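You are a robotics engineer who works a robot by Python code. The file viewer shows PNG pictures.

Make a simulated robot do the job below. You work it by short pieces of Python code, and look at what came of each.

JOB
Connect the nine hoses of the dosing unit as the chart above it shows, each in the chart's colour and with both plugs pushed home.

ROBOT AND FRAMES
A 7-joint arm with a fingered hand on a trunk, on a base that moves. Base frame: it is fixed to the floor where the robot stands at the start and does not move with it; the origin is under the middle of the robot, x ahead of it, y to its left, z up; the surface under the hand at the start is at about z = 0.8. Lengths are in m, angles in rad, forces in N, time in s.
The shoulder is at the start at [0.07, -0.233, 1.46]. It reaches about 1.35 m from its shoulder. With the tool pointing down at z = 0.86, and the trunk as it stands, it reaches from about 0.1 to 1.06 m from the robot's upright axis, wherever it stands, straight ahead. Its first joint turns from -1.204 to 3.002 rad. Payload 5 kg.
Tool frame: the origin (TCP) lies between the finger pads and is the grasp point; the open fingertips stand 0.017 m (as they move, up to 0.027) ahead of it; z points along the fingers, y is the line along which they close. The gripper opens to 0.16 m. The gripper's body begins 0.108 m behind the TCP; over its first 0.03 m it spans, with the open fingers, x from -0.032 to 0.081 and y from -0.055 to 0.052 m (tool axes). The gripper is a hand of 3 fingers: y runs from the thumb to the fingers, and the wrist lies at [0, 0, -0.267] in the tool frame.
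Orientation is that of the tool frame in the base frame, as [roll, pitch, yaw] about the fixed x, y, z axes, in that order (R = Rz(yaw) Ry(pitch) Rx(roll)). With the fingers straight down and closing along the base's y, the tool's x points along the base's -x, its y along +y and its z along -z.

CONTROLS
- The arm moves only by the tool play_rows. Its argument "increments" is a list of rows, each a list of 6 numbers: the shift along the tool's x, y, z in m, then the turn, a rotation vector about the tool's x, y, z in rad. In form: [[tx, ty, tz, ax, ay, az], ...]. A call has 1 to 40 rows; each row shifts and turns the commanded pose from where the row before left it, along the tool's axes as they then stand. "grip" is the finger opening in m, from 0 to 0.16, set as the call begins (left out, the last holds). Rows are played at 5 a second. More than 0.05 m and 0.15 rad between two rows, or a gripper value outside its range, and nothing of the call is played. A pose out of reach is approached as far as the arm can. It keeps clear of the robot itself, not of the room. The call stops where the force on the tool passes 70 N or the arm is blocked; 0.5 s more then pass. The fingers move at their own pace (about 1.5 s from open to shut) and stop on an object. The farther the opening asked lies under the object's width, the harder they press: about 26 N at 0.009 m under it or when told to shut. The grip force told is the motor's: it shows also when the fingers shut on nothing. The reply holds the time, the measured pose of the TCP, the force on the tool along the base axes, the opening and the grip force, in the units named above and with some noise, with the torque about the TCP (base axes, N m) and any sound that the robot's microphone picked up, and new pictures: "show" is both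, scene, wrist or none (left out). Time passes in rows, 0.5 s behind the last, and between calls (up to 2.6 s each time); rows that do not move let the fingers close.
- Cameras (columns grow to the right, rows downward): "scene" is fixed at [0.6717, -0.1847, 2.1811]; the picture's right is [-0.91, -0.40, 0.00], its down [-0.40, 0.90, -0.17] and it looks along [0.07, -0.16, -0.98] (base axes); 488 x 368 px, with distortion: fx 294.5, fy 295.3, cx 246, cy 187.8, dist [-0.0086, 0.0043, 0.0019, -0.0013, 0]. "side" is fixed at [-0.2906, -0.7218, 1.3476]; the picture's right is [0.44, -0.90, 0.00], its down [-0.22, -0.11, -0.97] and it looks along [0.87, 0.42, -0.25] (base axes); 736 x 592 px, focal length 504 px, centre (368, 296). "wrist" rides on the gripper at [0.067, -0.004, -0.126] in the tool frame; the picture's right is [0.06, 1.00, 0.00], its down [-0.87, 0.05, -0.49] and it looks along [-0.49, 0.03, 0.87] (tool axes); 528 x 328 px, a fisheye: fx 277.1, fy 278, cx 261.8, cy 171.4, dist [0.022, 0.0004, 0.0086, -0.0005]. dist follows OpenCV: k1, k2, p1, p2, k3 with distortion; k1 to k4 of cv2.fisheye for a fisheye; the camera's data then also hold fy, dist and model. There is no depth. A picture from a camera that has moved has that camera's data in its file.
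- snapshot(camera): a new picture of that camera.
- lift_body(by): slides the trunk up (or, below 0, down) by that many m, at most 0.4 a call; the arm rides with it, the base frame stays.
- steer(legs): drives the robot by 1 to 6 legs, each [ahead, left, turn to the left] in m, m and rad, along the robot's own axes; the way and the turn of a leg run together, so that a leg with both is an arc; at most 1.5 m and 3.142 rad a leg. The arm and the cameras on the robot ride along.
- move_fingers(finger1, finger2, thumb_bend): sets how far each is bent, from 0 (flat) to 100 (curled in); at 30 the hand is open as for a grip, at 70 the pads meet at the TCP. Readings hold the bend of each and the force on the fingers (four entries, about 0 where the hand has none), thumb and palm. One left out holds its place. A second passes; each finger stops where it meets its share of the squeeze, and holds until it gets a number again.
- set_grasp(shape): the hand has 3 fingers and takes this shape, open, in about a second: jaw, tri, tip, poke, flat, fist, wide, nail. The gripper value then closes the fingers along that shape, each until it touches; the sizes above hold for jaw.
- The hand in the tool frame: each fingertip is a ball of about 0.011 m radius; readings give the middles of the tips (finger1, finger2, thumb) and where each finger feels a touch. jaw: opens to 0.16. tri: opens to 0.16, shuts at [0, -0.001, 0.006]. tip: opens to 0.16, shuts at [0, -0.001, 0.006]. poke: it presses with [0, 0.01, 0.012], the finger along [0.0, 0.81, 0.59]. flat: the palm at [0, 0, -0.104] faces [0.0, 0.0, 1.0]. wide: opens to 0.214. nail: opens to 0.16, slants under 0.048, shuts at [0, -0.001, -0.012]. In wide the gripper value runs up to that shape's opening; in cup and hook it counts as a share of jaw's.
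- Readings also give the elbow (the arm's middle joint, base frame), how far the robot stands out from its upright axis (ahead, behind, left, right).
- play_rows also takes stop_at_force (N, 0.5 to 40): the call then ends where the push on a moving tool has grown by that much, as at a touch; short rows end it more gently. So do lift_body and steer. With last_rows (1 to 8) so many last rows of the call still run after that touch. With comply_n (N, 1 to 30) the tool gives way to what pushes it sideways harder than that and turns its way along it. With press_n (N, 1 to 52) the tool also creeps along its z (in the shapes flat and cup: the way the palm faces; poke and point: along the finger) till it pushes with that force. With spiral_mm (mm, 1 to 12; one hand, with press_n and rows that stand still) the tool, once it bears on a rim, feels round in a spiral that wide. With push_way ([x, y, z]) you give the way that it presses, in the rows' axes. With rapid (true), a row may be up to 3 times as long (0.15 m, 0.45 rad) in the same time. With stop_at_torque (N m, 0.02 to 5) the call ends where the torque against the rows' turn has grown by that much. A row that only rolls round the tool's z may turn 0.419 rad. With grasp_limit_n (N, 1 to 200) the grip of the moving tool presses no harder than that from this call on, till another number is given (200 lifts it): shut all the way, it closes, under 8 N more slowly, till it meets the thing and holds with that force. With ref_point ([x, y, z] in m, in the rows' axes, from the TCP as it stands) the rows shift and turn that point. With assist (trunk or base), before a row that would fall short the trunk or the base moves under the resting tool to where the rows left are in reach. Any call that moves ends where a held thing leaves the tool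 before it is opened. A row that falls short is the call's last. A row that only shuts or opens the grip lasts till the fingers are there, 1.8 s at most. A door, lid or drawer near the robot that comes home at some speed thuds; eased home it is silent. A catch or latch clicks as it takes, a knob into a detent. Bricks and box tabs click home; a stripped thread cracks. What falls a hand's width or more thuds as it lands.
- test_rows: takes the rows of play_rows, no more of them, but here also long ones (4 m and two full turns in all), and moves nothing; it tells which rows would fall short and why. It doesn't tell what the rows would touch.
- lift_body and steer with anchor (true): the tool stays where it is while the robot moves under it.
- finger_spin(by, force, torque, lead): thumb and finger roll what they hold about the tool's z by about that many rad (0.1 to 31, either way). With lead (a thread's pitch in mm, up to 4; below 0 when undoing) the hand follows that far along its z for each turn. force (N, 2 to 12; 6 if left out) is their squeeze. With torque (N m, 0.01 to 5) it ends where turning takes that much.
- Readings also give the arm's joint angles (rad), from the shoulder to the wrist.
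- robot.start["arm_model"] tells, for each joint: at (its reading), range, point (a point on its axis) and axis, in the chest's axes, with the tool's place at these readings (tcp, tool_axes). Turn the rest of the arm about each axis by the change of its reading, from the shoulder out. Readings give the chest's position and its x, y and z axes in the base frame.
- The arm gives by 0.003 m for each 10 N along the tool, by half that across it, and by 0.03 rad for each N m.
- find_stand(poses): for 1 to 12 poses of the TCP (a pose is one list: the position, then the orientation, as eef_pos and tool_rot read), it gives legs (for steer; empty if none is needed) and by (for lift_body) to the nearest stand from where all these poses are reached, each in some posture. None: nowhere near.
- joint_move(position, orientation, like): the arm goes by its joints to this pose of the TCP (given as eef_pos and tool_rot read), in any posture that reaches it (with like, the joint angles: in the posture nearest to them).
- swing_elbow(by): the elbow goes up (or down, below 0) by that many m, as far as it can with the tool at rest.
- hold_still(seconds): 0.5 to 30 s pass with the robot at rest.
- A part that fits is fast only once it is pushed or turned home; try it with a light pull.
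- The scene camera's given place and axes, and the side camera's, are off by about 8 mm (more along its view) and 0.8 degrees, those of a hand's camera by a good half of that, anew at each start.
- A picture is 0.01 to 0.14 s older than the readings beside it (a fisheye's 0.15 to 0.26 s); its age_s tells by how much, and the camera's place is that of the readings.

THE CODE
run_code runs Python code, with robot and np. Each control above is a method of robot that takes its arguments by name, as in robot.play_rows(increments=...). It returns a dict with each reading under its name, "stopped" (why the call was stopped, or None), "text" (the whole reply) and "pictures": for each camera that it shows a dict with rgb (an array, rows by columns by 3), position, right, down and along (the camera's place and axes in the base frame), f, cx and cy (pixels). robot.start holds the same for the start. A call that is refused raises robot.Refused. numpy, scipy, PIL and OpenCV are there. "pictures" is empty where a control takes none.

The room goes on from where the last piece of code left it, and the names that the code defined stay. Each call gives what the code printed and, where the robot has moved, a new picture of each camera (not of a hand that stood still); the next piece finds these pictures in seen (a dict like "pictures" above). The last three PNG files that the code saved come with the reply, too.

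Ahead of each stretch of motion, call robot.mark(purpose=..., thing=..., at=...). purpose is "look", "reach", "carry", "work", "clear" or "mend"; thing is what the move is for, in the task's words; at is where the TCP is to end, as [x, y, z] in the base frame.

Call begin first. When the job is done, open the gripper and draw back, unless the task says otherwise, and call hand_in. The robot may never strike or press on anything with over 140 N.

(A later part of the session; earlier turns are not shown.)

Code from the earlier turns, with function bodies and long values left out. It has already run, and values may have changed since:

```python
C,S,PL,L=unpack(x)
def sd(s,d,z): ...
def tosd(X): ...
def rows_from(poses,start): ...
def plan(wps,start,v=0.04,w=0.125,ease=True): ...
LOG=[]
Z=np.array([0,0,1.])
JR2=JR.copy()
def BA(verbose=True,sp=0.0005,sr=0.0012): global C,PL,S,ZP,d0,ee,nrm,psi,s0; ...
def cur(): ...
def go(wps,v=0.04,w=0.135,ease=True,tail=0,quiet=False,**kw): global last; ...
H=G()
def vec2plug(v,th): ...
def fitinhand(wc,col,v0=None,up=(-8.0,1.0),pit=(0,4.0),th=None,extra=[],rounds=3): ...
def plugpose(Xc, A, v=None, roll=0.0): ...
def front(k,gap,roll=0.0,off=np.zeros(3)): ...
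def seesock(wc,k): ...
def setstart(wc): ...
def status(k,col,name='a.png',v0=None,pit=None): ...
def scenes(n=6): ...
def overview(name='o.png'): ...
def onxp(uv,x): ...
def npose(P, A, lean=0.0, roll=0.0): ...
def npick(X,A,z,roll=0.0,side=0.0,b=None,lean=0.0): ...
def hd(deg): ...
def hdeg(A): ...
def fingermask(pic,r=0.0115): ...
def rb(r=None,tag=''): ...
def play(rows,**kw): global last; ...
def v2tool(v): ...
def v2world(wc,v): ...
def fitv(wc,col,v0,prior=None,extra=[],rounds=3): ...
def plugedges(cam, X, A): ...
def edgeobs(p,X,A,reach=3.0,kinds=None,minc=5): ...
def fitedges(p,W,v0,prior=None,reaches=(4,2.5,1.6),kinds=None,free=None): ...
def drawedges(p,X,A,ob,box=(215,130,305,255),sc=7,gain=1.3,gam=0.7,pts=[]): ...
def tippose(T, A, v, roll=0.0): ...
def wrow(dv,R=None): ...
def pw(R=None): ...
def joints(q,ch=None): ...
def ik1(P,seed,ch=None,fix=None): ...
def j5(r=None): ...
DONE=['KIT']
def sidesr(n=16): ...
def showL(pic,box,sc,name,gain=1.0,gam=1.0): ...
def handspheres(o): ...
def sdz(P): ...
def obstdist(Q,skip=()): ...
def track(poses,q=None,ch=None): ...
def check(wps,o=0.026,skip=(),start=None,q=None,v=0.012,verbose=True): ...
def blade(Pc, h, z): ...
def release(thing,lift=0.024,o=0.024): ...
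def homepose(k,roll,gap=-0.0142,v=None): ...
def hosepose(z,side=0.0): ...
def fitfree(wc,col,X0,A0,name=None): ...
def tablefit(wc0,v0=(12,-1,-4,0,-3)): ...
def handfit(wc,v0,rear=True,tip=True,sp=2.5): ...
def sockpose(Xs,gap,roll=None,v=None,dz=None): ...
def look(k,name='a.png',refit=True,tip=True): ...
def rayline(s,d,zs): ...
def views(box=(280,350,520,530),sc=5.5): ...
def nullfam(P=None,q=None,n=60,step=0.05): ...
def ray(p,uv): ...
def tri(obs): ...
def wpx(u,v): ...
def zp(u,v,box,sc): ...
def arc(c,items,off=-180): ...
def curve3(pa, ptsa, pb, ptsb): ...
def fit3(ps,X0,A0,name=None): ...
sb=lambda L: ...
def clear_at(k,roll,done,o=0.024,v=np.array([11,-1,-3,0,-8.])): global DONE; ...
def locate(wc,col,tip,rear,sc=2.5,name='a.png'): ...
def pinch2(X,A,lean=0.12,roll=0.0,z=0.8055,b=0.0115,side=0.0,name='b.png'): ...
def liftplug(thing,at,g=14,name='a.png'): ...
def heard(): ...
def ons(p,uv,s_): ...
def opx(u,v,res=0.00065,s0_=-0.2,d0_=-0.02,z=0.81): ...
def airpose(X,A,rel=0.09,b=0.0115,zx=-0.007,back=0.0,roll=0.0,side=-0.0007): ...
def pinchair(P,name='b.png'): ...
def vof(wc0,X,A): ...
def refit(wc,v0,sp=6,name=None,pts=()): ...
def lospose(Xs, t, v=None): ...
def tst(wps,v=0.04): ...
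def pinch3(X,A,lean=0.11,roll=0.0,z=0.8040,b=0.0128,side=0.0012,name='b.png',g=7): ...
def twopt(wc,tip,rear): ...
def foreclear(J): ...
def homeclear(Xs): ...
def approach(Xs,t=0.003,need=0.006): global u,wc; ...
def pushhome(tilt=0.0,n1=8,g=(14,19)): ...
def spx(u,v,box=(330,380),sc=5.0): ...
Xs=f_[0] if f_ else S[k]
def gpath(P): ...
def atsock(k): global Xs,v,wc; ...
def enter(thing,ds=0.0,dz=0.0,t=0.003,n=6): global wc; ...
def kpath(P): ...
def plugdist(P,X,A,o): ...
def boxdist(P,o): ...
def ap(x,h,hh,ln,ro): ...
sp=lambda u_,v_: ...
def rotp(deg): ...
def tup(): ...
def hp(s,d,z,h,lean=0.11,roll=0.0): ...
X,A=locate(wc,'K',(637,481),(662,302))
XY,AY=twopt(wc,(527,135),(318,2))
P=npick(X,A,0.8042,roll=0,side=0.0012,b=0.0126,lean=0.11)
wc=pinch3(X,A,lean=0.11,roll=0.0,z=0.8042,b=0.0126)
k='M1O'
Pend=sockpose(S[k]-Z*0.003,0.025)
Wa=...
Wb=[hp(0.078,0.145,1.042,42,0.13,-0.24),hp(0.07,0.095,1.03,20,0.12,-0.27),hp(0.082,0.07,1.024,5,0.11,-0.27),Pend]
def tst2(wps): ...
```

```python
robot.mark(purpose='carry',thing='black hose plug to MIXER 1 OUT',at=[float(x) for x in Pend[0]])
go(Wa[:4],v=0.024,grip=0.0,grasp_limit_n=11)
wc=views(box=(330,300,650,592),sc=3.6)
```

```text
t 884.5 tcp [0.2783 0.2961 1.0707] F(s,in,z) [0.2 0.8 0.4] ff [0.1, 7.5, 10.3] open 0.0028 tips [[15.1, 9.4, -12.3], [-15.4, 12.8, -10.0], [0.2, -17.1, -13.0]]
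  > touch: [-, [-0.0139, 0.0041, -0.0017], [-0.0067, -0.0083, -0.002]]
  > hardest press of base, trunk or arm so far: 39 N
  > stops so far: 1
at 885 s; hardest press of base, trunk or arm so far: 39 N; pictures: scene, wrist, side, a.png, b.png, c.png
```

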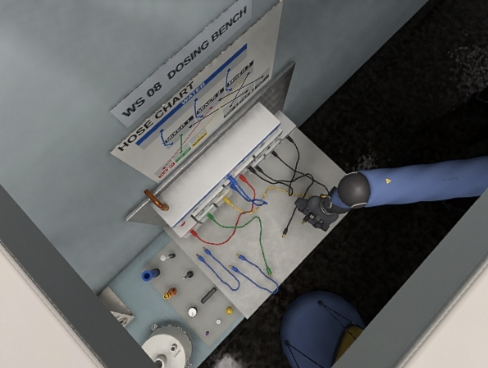

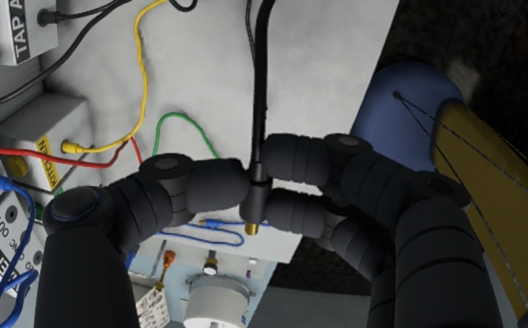

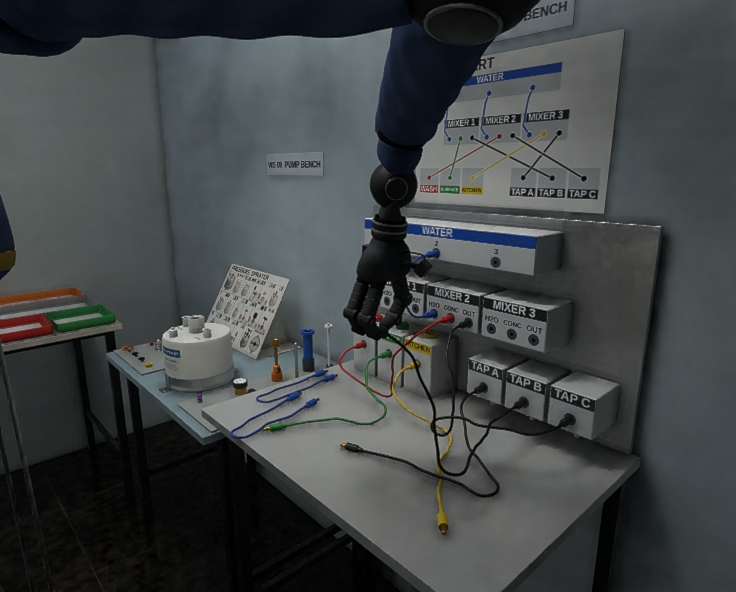

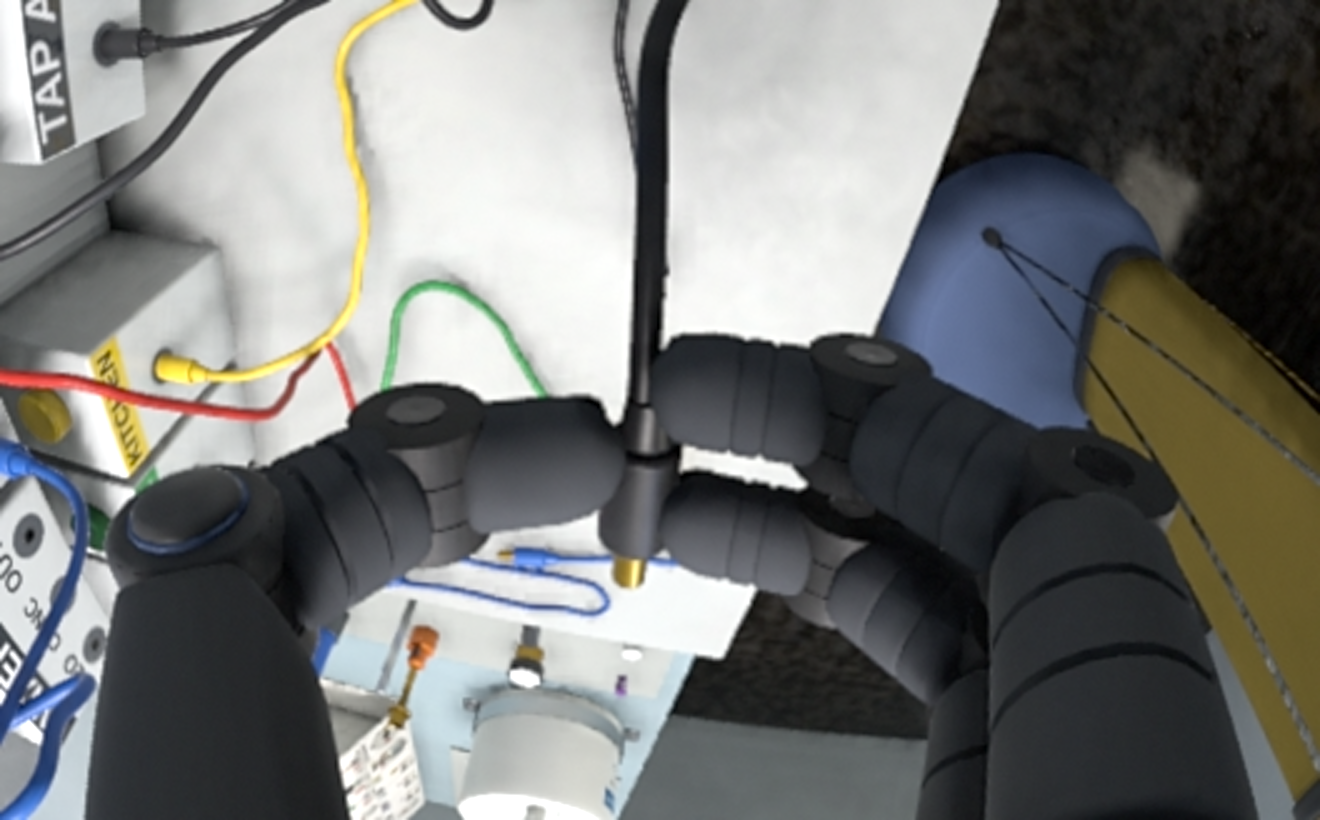

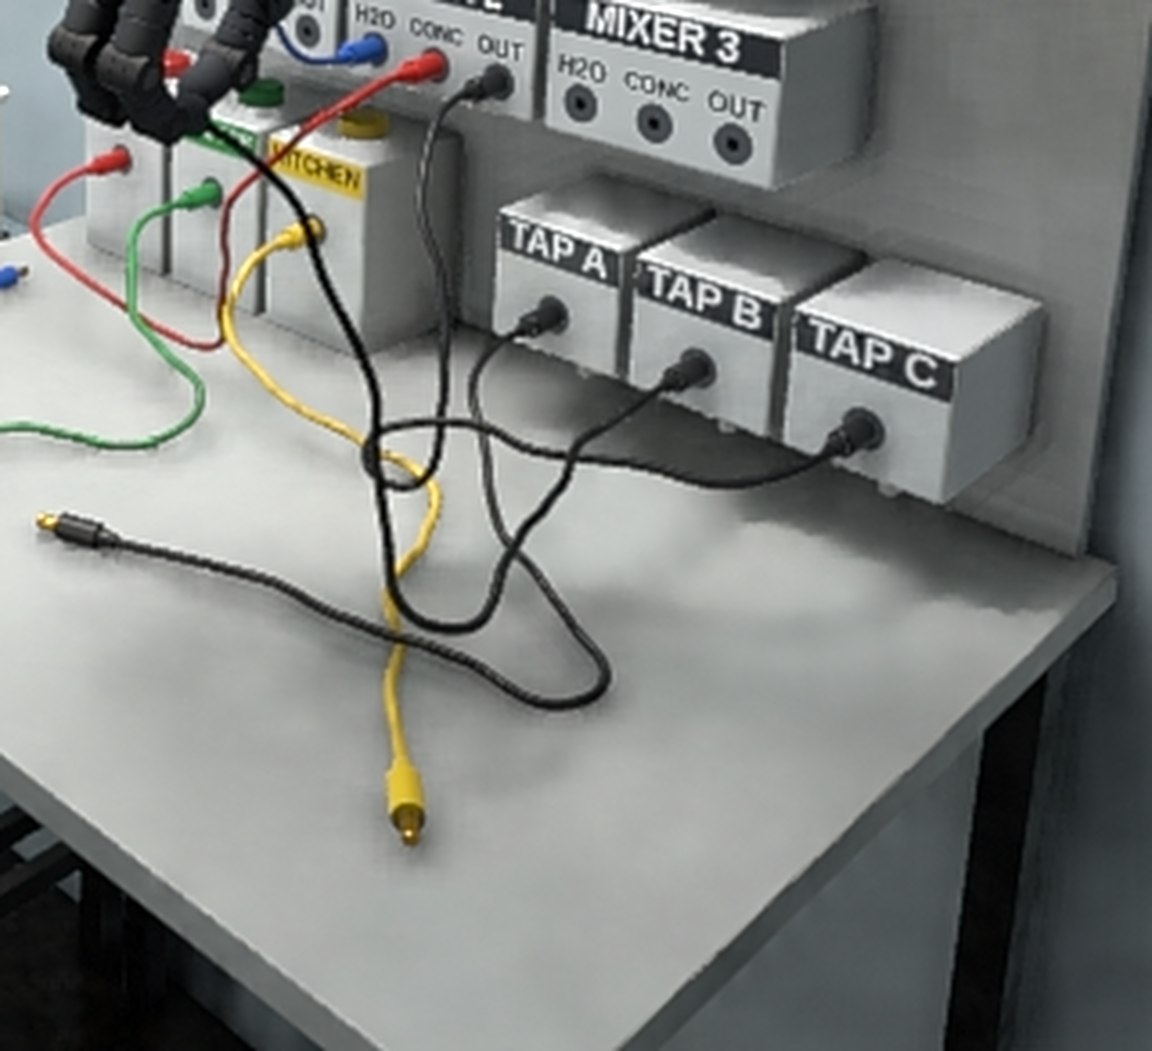

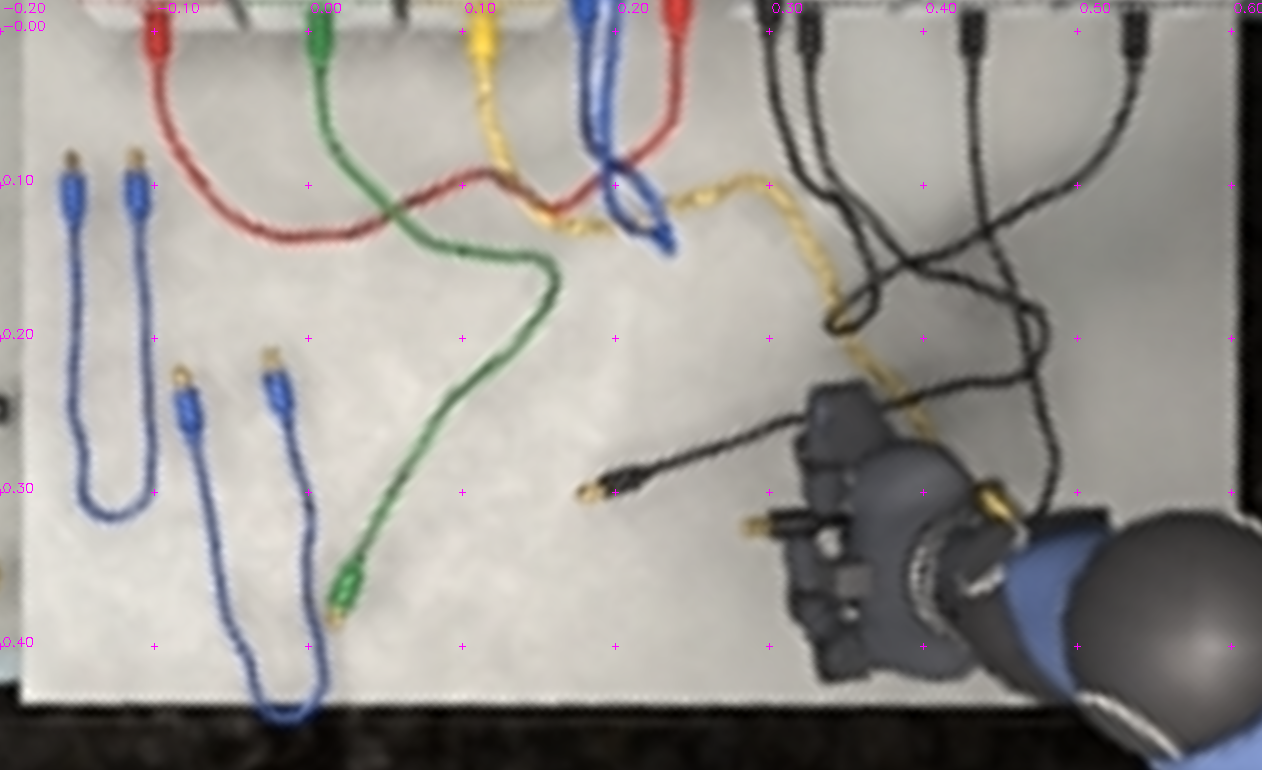

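```python
v=refit(wc,H.v,name='a.png'); print(H.v)
for r_ in LOG[-14:]: print(r_['text'].split('\n')[0][:60], np.round(r_['finger forces'],1))
```

```text
refit [12.9 -1.  -2.2 -2.8 -6.4] score 43.7 {0: (8, -0.15), 1: (7, 0.17), 2: (5, -0.17), 3: (8, 0.05), 4: (9, 0.03), 5: (9, 0.06)}
[12.8861 -1.4035 -2.81   -2.0003 -5.9645]
time: 851.1 [3.5 6.3 0.  0.  9.8 0.1]
time: 855.4 [ 3.6  6.9  0.   0.  10.6  0. ]
time: 858.0 [ 3.   7.2  0.   0.  10.5  0.1]
time: 860.6 [ 0.7  7.3  0.   0.  10.3  0.1]
time: 862.1 [ 0.6  7.2  0.   0.  10.4  0. ]
time: 863.7 [ 1.1  7.1  0.   0.1 10.7  0. ]
time: 865.5 [ 2.7  9.1  0.   0.  13.2  0.1]
time: 868.1 [ 7.8 12.7  0.1  0.1 18.5  0. ]
time: 870.0 [0.  0.1 0.1 0.  0.1 0.1]
time: 875.7 [0.  0.  0.  0.  0.  0.1]
time: 877.7 [0.  0.1 0.1 0.  0.  0. ]
time: 879.4 [0.3 5.1 0.  0.  6.1 0. ]
time: 880.1 [0.2 5.1 0.  0.1 6.2 0. ]
time: 884.5 [ 0.1  7.5  0.1  0.1 10.3  0. ]
at 885 s; hardest press of base, trunk or arm so far: 39 N; pictures: a.png
```

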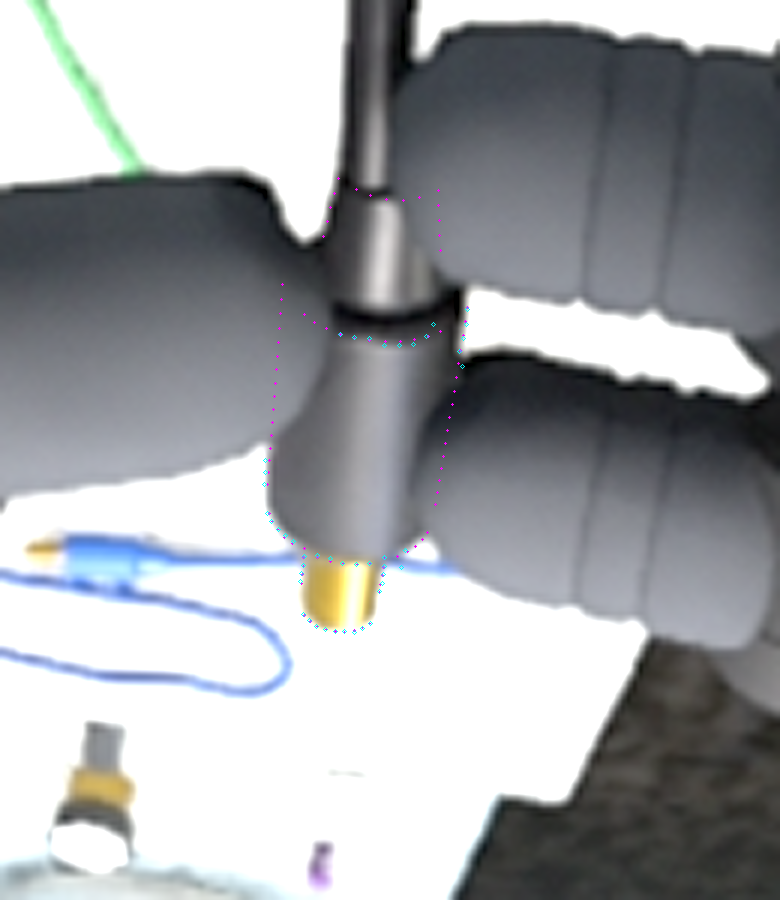

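```python
H.v=v; Pend=sockpose(S[k]-Z*0.003,0.025)
Wb=[hp(0.145,0.22,1.06,68,0.14,-0.15),hp(0.078,0.145,1.042,42,0.13,-0.24),hp(0.07,0.095,1.03,21,0.12,-0.27),hp(0.082,0.07,1.023,7,0.11,-0.27),Pend]
go(Wb,v=0.022,w=0.11,tail=4,grip=0.0,grasp_limit_n=12)
atsock(k)
sv=sidesr(4); showL(sv,(330,220,600,500),4,'b.png',1.5,0.85)
```

```text
t 889.6 tcp [0.1013 0.064  1.0233] F(s,in,z) [ 0.7  0.2 -0.3] ff [0.2, 7.7, 10.3] open 0.0026 tips [[15.1, 9.4, -12.3], [-15.4, 12.8, -10.0], [0.2, -17.1, -13.0]]
  > touch: [-, [-0.0151, 0.0055, -0.0016], [-0.0061, -0.0091, -0.0022]]
  > hardest press of base, trunk or arm so far: 39 N
  > stops so far: 1
ring (array([ 0.3,  0. , -0.5]), array([12.16, 69.  ,  0.05]))
refit [12.9 -0.8 -1.3 -2.7 -4.5] score 30.7 {0: (6, 0.01), 1: (7, -0.08), 2: (5, 0.06), 3: (3, -0.33), 4: (7, -0.32), 5: (9, 0.01)}
home clear 0.074 elbow [0.4495, -0.4042, 1.5467] q [1.616, 0.752, -2.025, 1.494, -1.34, -0.166, 1.072]
at 890 s; hardest press of base, trunk or arm so far: 39 N; pictures: scene, wrist, side, a.png, b.png
```

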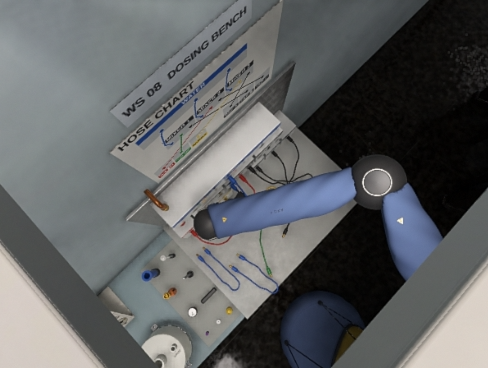

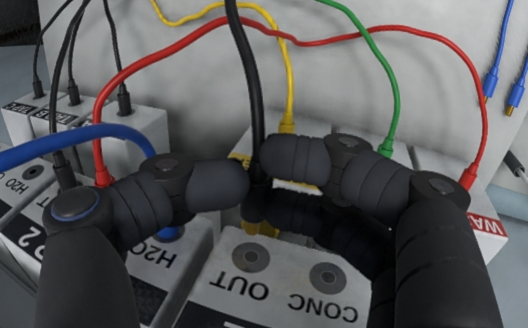

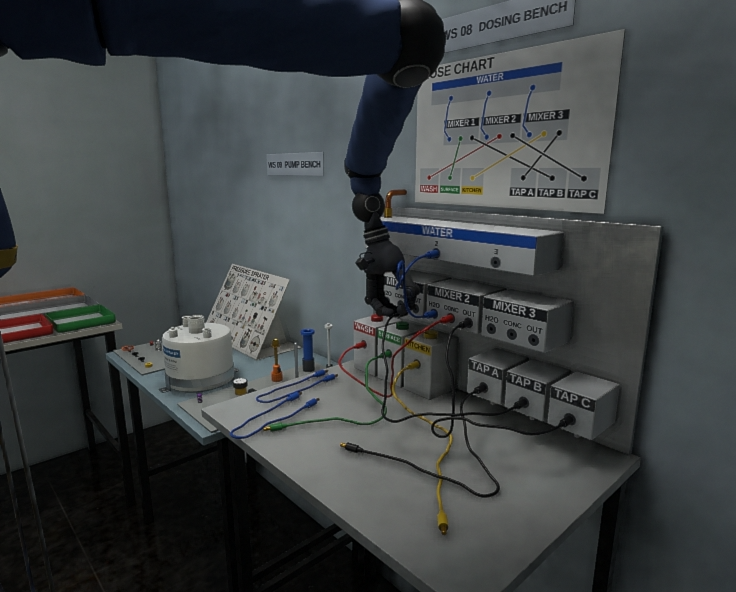

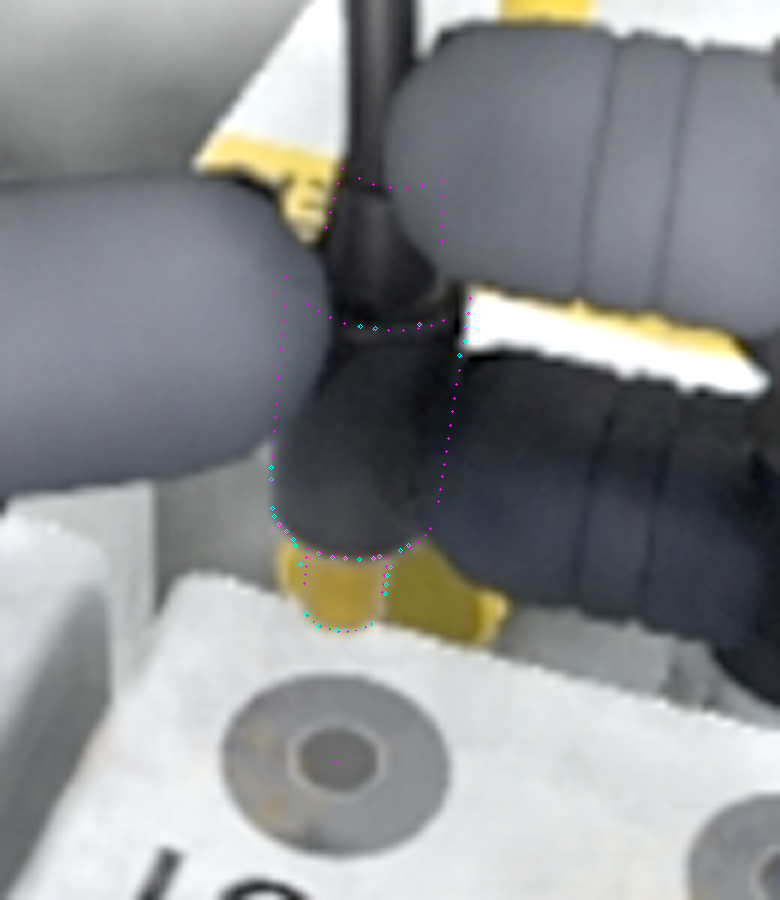

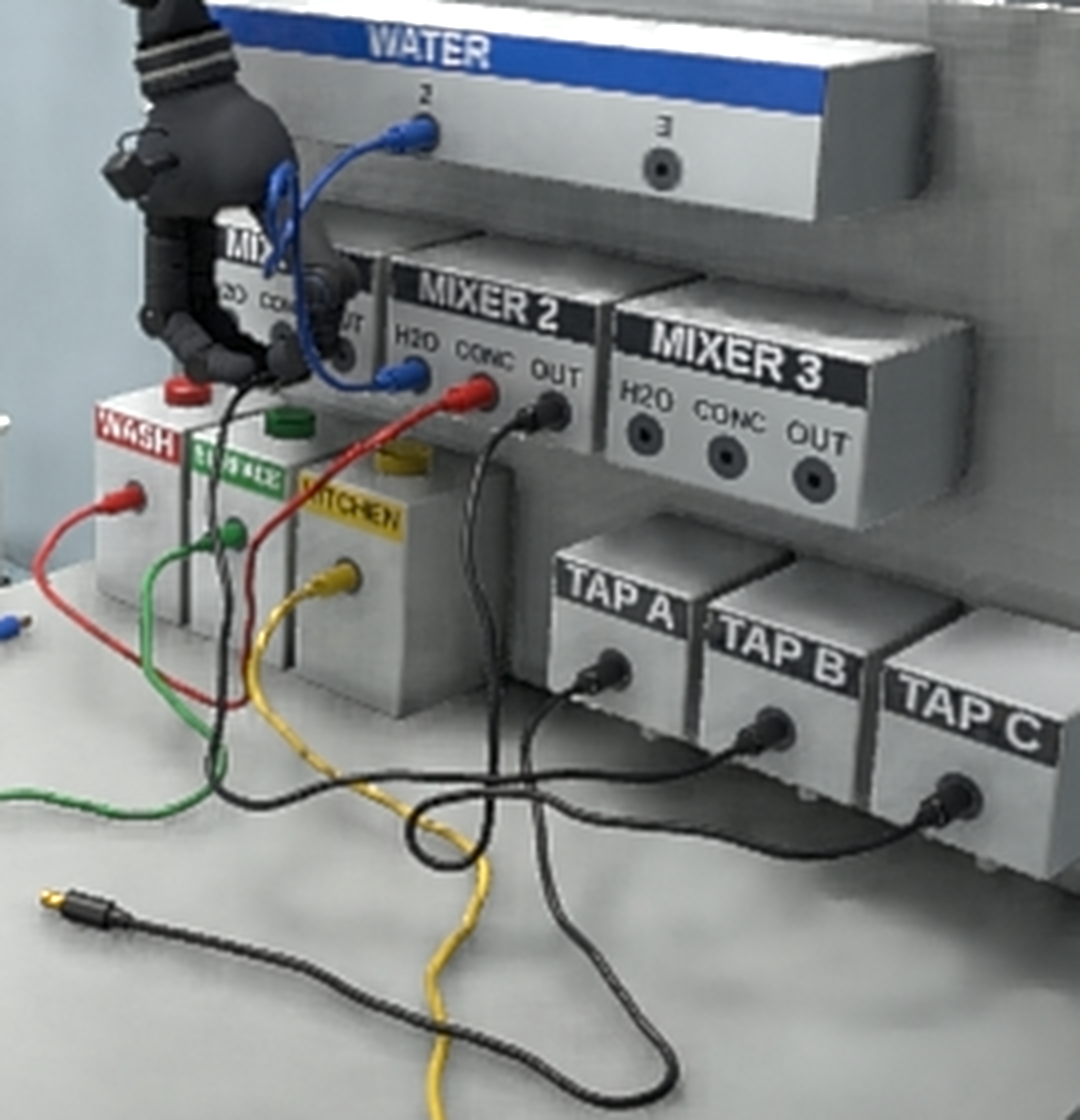

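```python
H.v=v; approach(Xs)
```

```text
forearm clearance at home 73 mm
 t 891.1 tcp [0.0988 0.04   1.0248] F(s,in,z) [ 0.1 -0.1 -0. ] ff [0.2, 7.8, 10.3] open 0.0026 tips [[15.1, 9.4, -12.3], [-15.4, 12.8, -10.0], [0.2, -17.1, -13.0]]
  > touch: [-, [-0.0153, 0.0057, -0.0021], [-0.006, -0.0088, -0.0024]]
  > hardest press of base, trunk or arm so far: 39 N
  > stops so far: 1
tip-ring [-1.   1.9  1.5] dir [0.1 1.3] home clear 0.073
at 891 s; hardest press of base, trunk or arm so far: 39 N; pictures: scene, wrist, side, a.png
```

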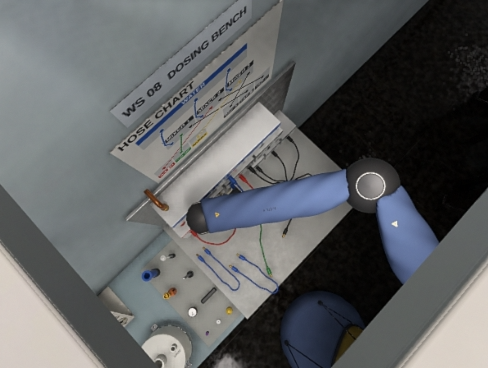

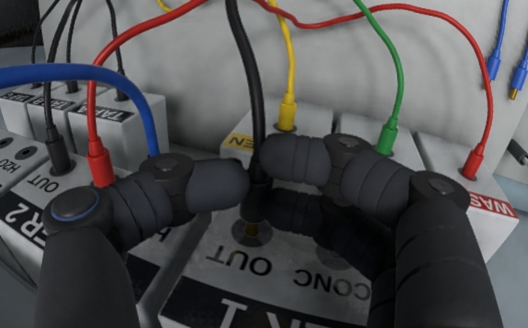

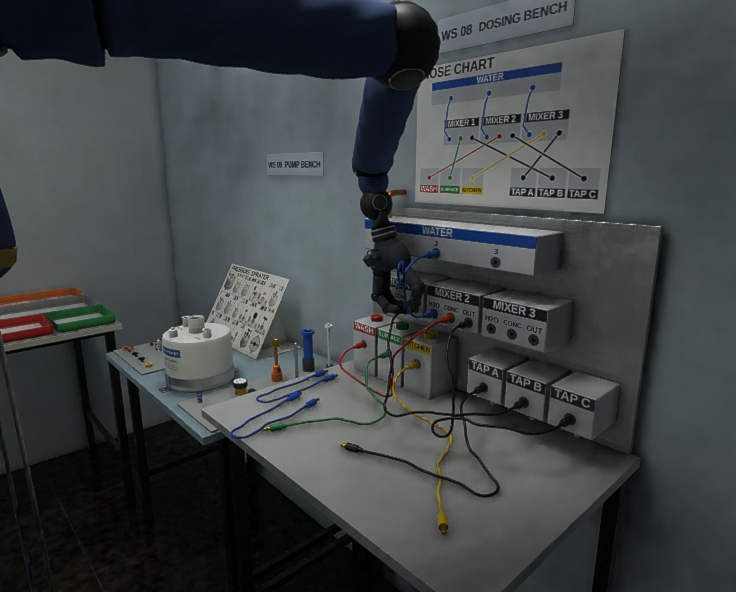

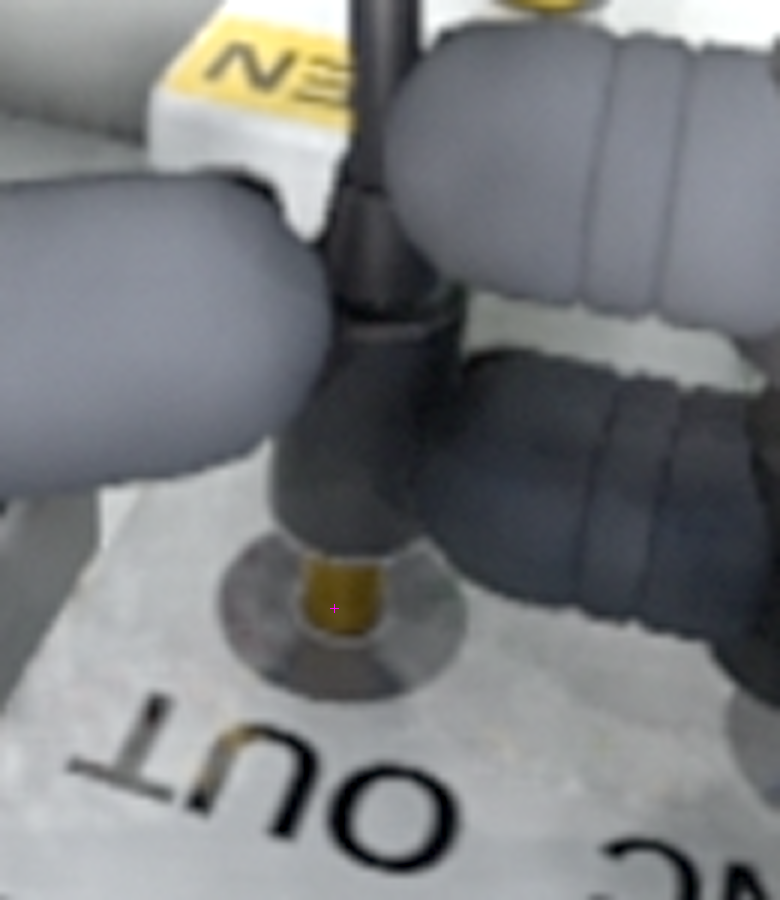

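```python
enter('black hose plug into MIXER 1 OUT',ds=-0.0001,dz=0.0004,t=0.002,n=7)
```

```text
t 892.9 tcp [0.0996 0.0373 1.0236] F(s,in,z) [-0.5 -1.9  0.1] ff [1.1, 8.6, 10.1] open 0.0025 tips [[15.1, 9.4, -12.3], [-15.4, 12.8, -10.0], [0.2, -17.1, -13.0]]
  > touch: [[0.0088, 0.0007, -0.003], [-0.0159, 0.0059, -0.0029], [-0.0065, -0.0086, -0.002]]
  > hardest press of base, trunk or arm so far: 39 N
  > stops so far: 1
home clear 0.073 j5 [0.01  0.065 1.372]
at 893 s; hardest press of base, trunk or arm so far: 39 N; pictures: scene, wrist, side, a.png
```

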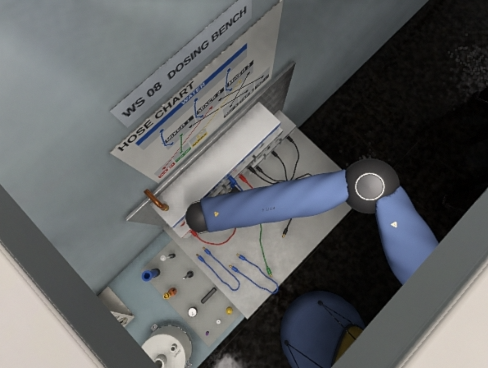

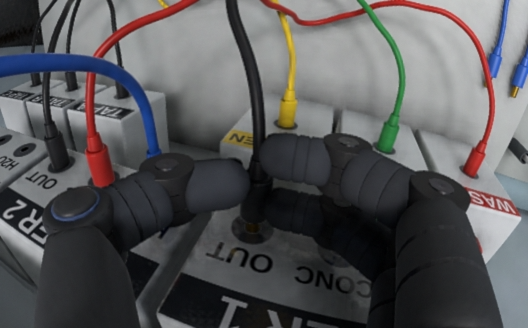

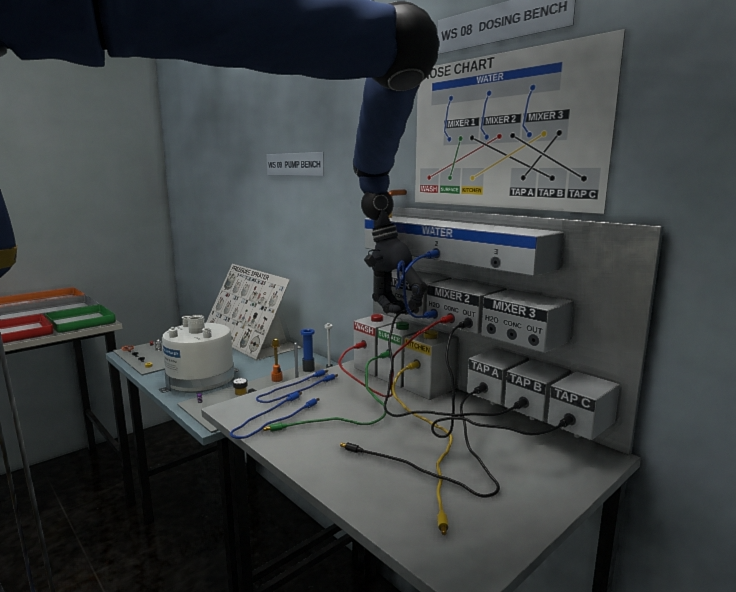

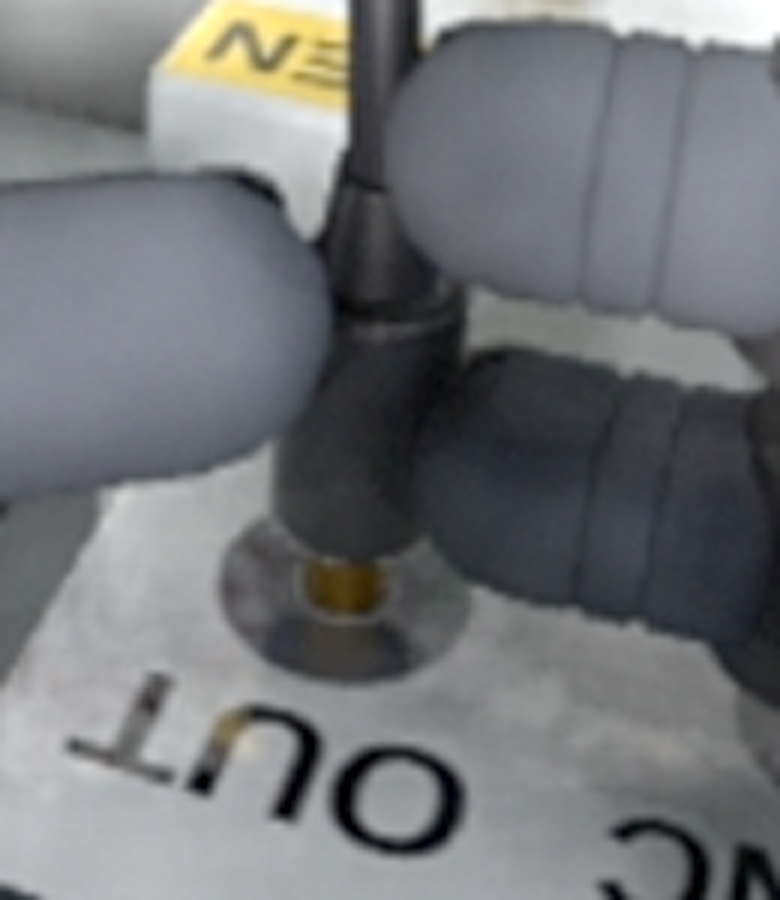

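```python
w=pushhome(tilt=0.015)
```

```text
t 894.7 tcp [0.1003 0.0328 1.0232] F(s,in,z) [-0.1 -5.5 -0.6] ff [5.1, 10.5, 13.3] open 0.0014 tips [[15.0, 8.4, -11.9], [-15.4, 12.8, -10.0], [0.6, -17.2, -12.0]]
  > touch: [[0.0086, 0.0, -0.002], [-0.0174, 0.0057, 0.0002], [-0.0062, -0.0086, -0.0024]]
  > hardest press of base, trunk or arm so far: 39 N
  > stops so far: 1
 t 897.3 tcp [0.1008 0.0277 1.024 ] F(s,in,z) [ -0.5 -11.7   1. ] ff [11.2, 12.5, 18.8] open 0.0001 tips [[14.7, 6.6, -11.5], [-15.4, 12.8, -10.0], [0.6, -17.2, -12.0]]
  > touch: [[0.0084, 0.0004, -0.002], [-0.0158, 0.0059, -0.0007], [-0.0059, -0.0091, -0.0018]]
  > heard: snap
  > hardest press of base, trunk or arm so far: 39 N
  > stops so far: 1
['heard: snap'] [0.011 0.059 1.372]
at 897 s; hardest press of base, trunk or arm so far: 39 N; pictures: scene, wrist, side, a.png
```

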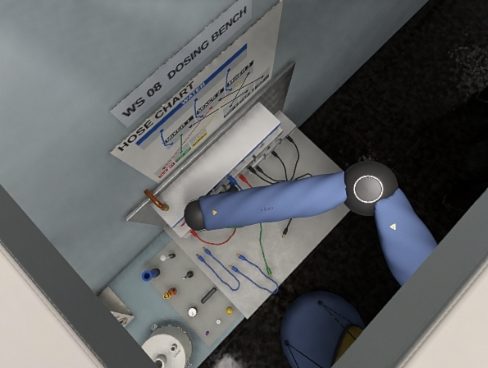

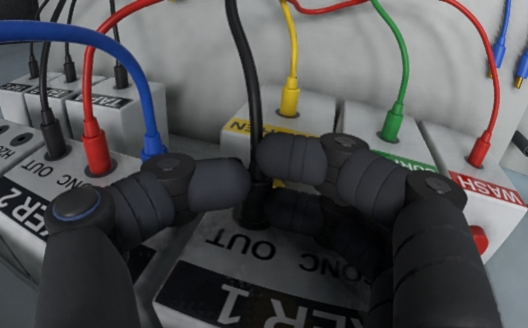

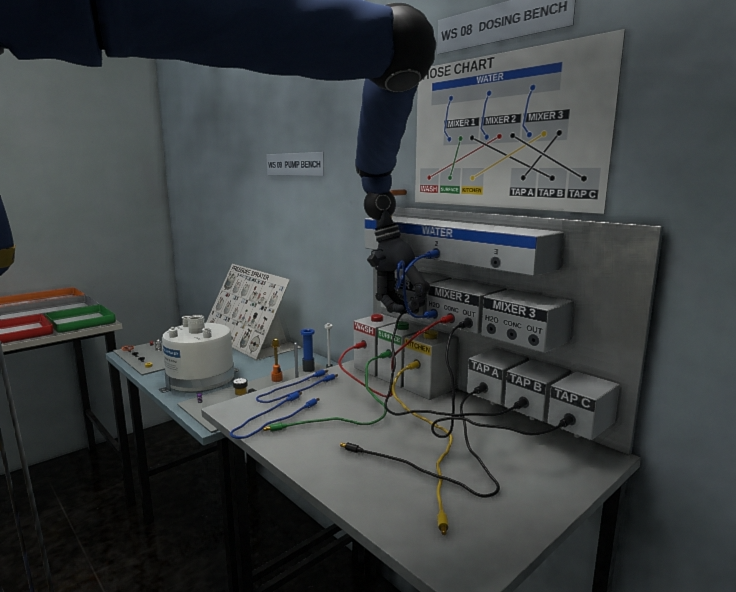

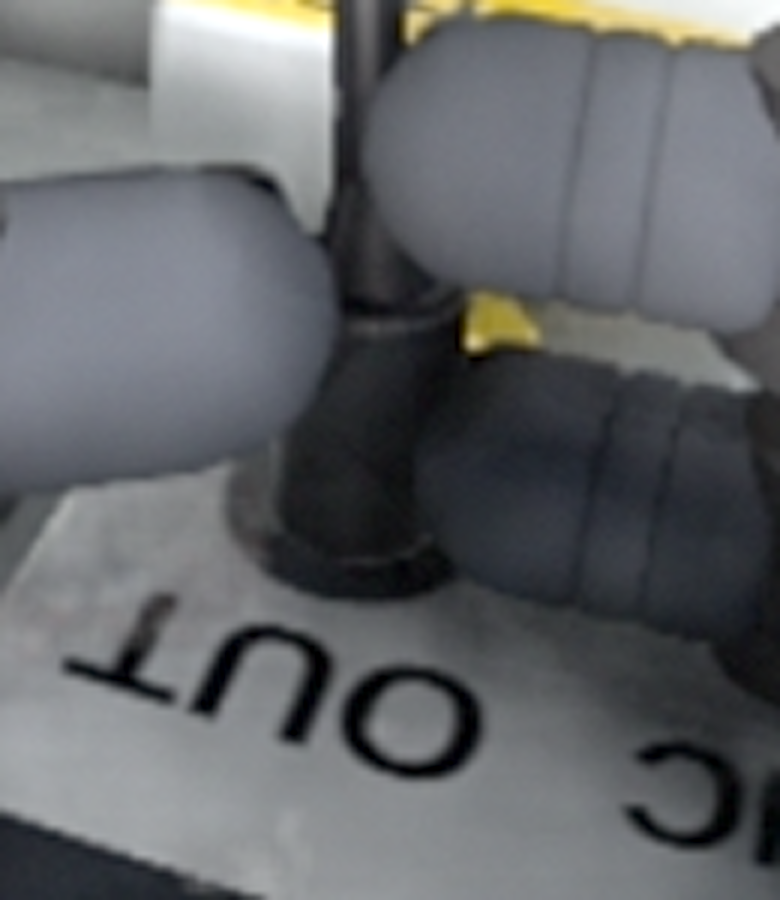

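```python
release('black hose plug in MIXER 1 OUT',o=0.02); DONE.append('M1O')
X=sd(0.025,0.366,ZP); A=hd(155)
Ph=npick(X,A,0.838,b=0.0128,lean=0.11,roll=-0.05)
W=[hp(0.072,0.06,1.058,2,0.11,-0.26),hp(0.05,0.13,1.05,22,0.11,-0.2),hp(0.035,0.24,0.99,75,0.11,-0.12),hp(0.03,0.335,0.885,138,0.11,-0.06),Ph]
print(tst2(W)); q=check(W,o=0.022)
```

```text
t 899.2 tcp [0.0941 0.0309 1.0465] F(s,in,z) [ 0.4  0.8 -1.3] ff [0.0, 0.0, 0.0] open 0.0209 tips [[15.2, 21.1, -11.5], [-15.0, 21.1, -11.4], [-0.2, -22.7, -13.5]]
  > hardest press of base, trunk or arm so far: 39 N
  > stops so far: 1
15
every row is in reach
fingertips at the last pose, as now bent (base frame): [[0.52, -0.128, 0.849], [0.5, -0.107, 0.852], [0.542, -0.087, 0.853]]
37 steps; {'mixers': (15, 'frontf', 0), 'water': (20, 'palm-135', 0)} q end [ 1.51  0.81 -2.33  1.91 -0.73 -0.19 -1.35] min margin j5 0.12 j5 [0.067 0.309 1.193]
at 899 s; hardest press of base, trunk or arm so far: 39 N; pictures: scene, wrist, side
```

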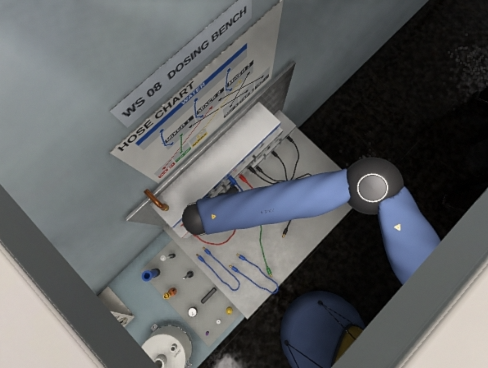

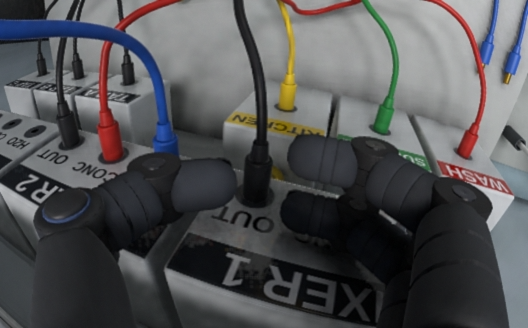

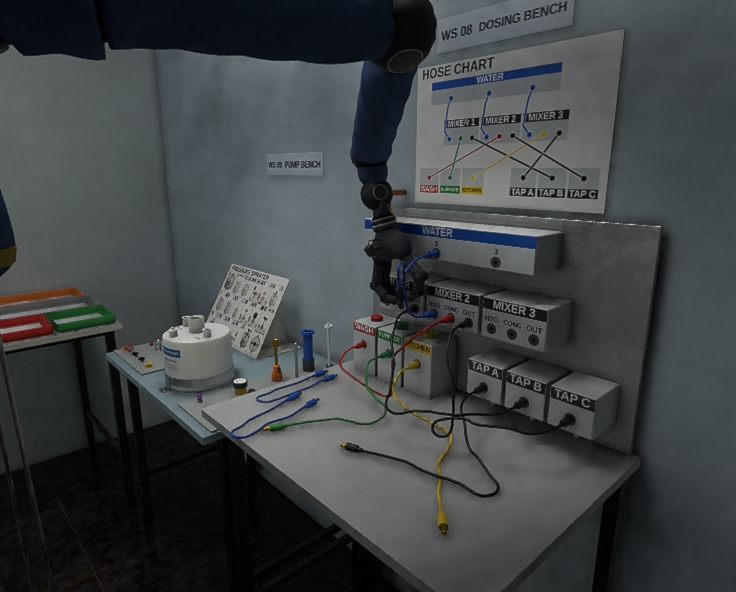

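```python
robot.mark(purpose='reach',thing='free plug of the green hose',at=[float(x) for x in npick(X,A,0.8042,b=0.0128,lean=0.11)[0]])
go(W,v=0.04,tail=3,grip=0.022)
wc=views(box=(200,330,420,470),sc=6)
```

```text
t 904.7 tcp [0.0298 0.3563 0.8393] F(s,in,z) [ 0.  -0.2 -0. ] ff [0.0, 0.0, 0.0] open 0.0214 tips [[14.7, 22.3, -11.7], [-15.5, 20.1, -10.8], [-0.2, -22.7, -13.5]]
  > hardest press of base, trunk or arm so far: 39 N
  > stops so far: 1
at 905 s; hardest press of base, trunk or arm so far: 39 N; pictures: scene, wrist, side, a.png, b.png, c.png
```

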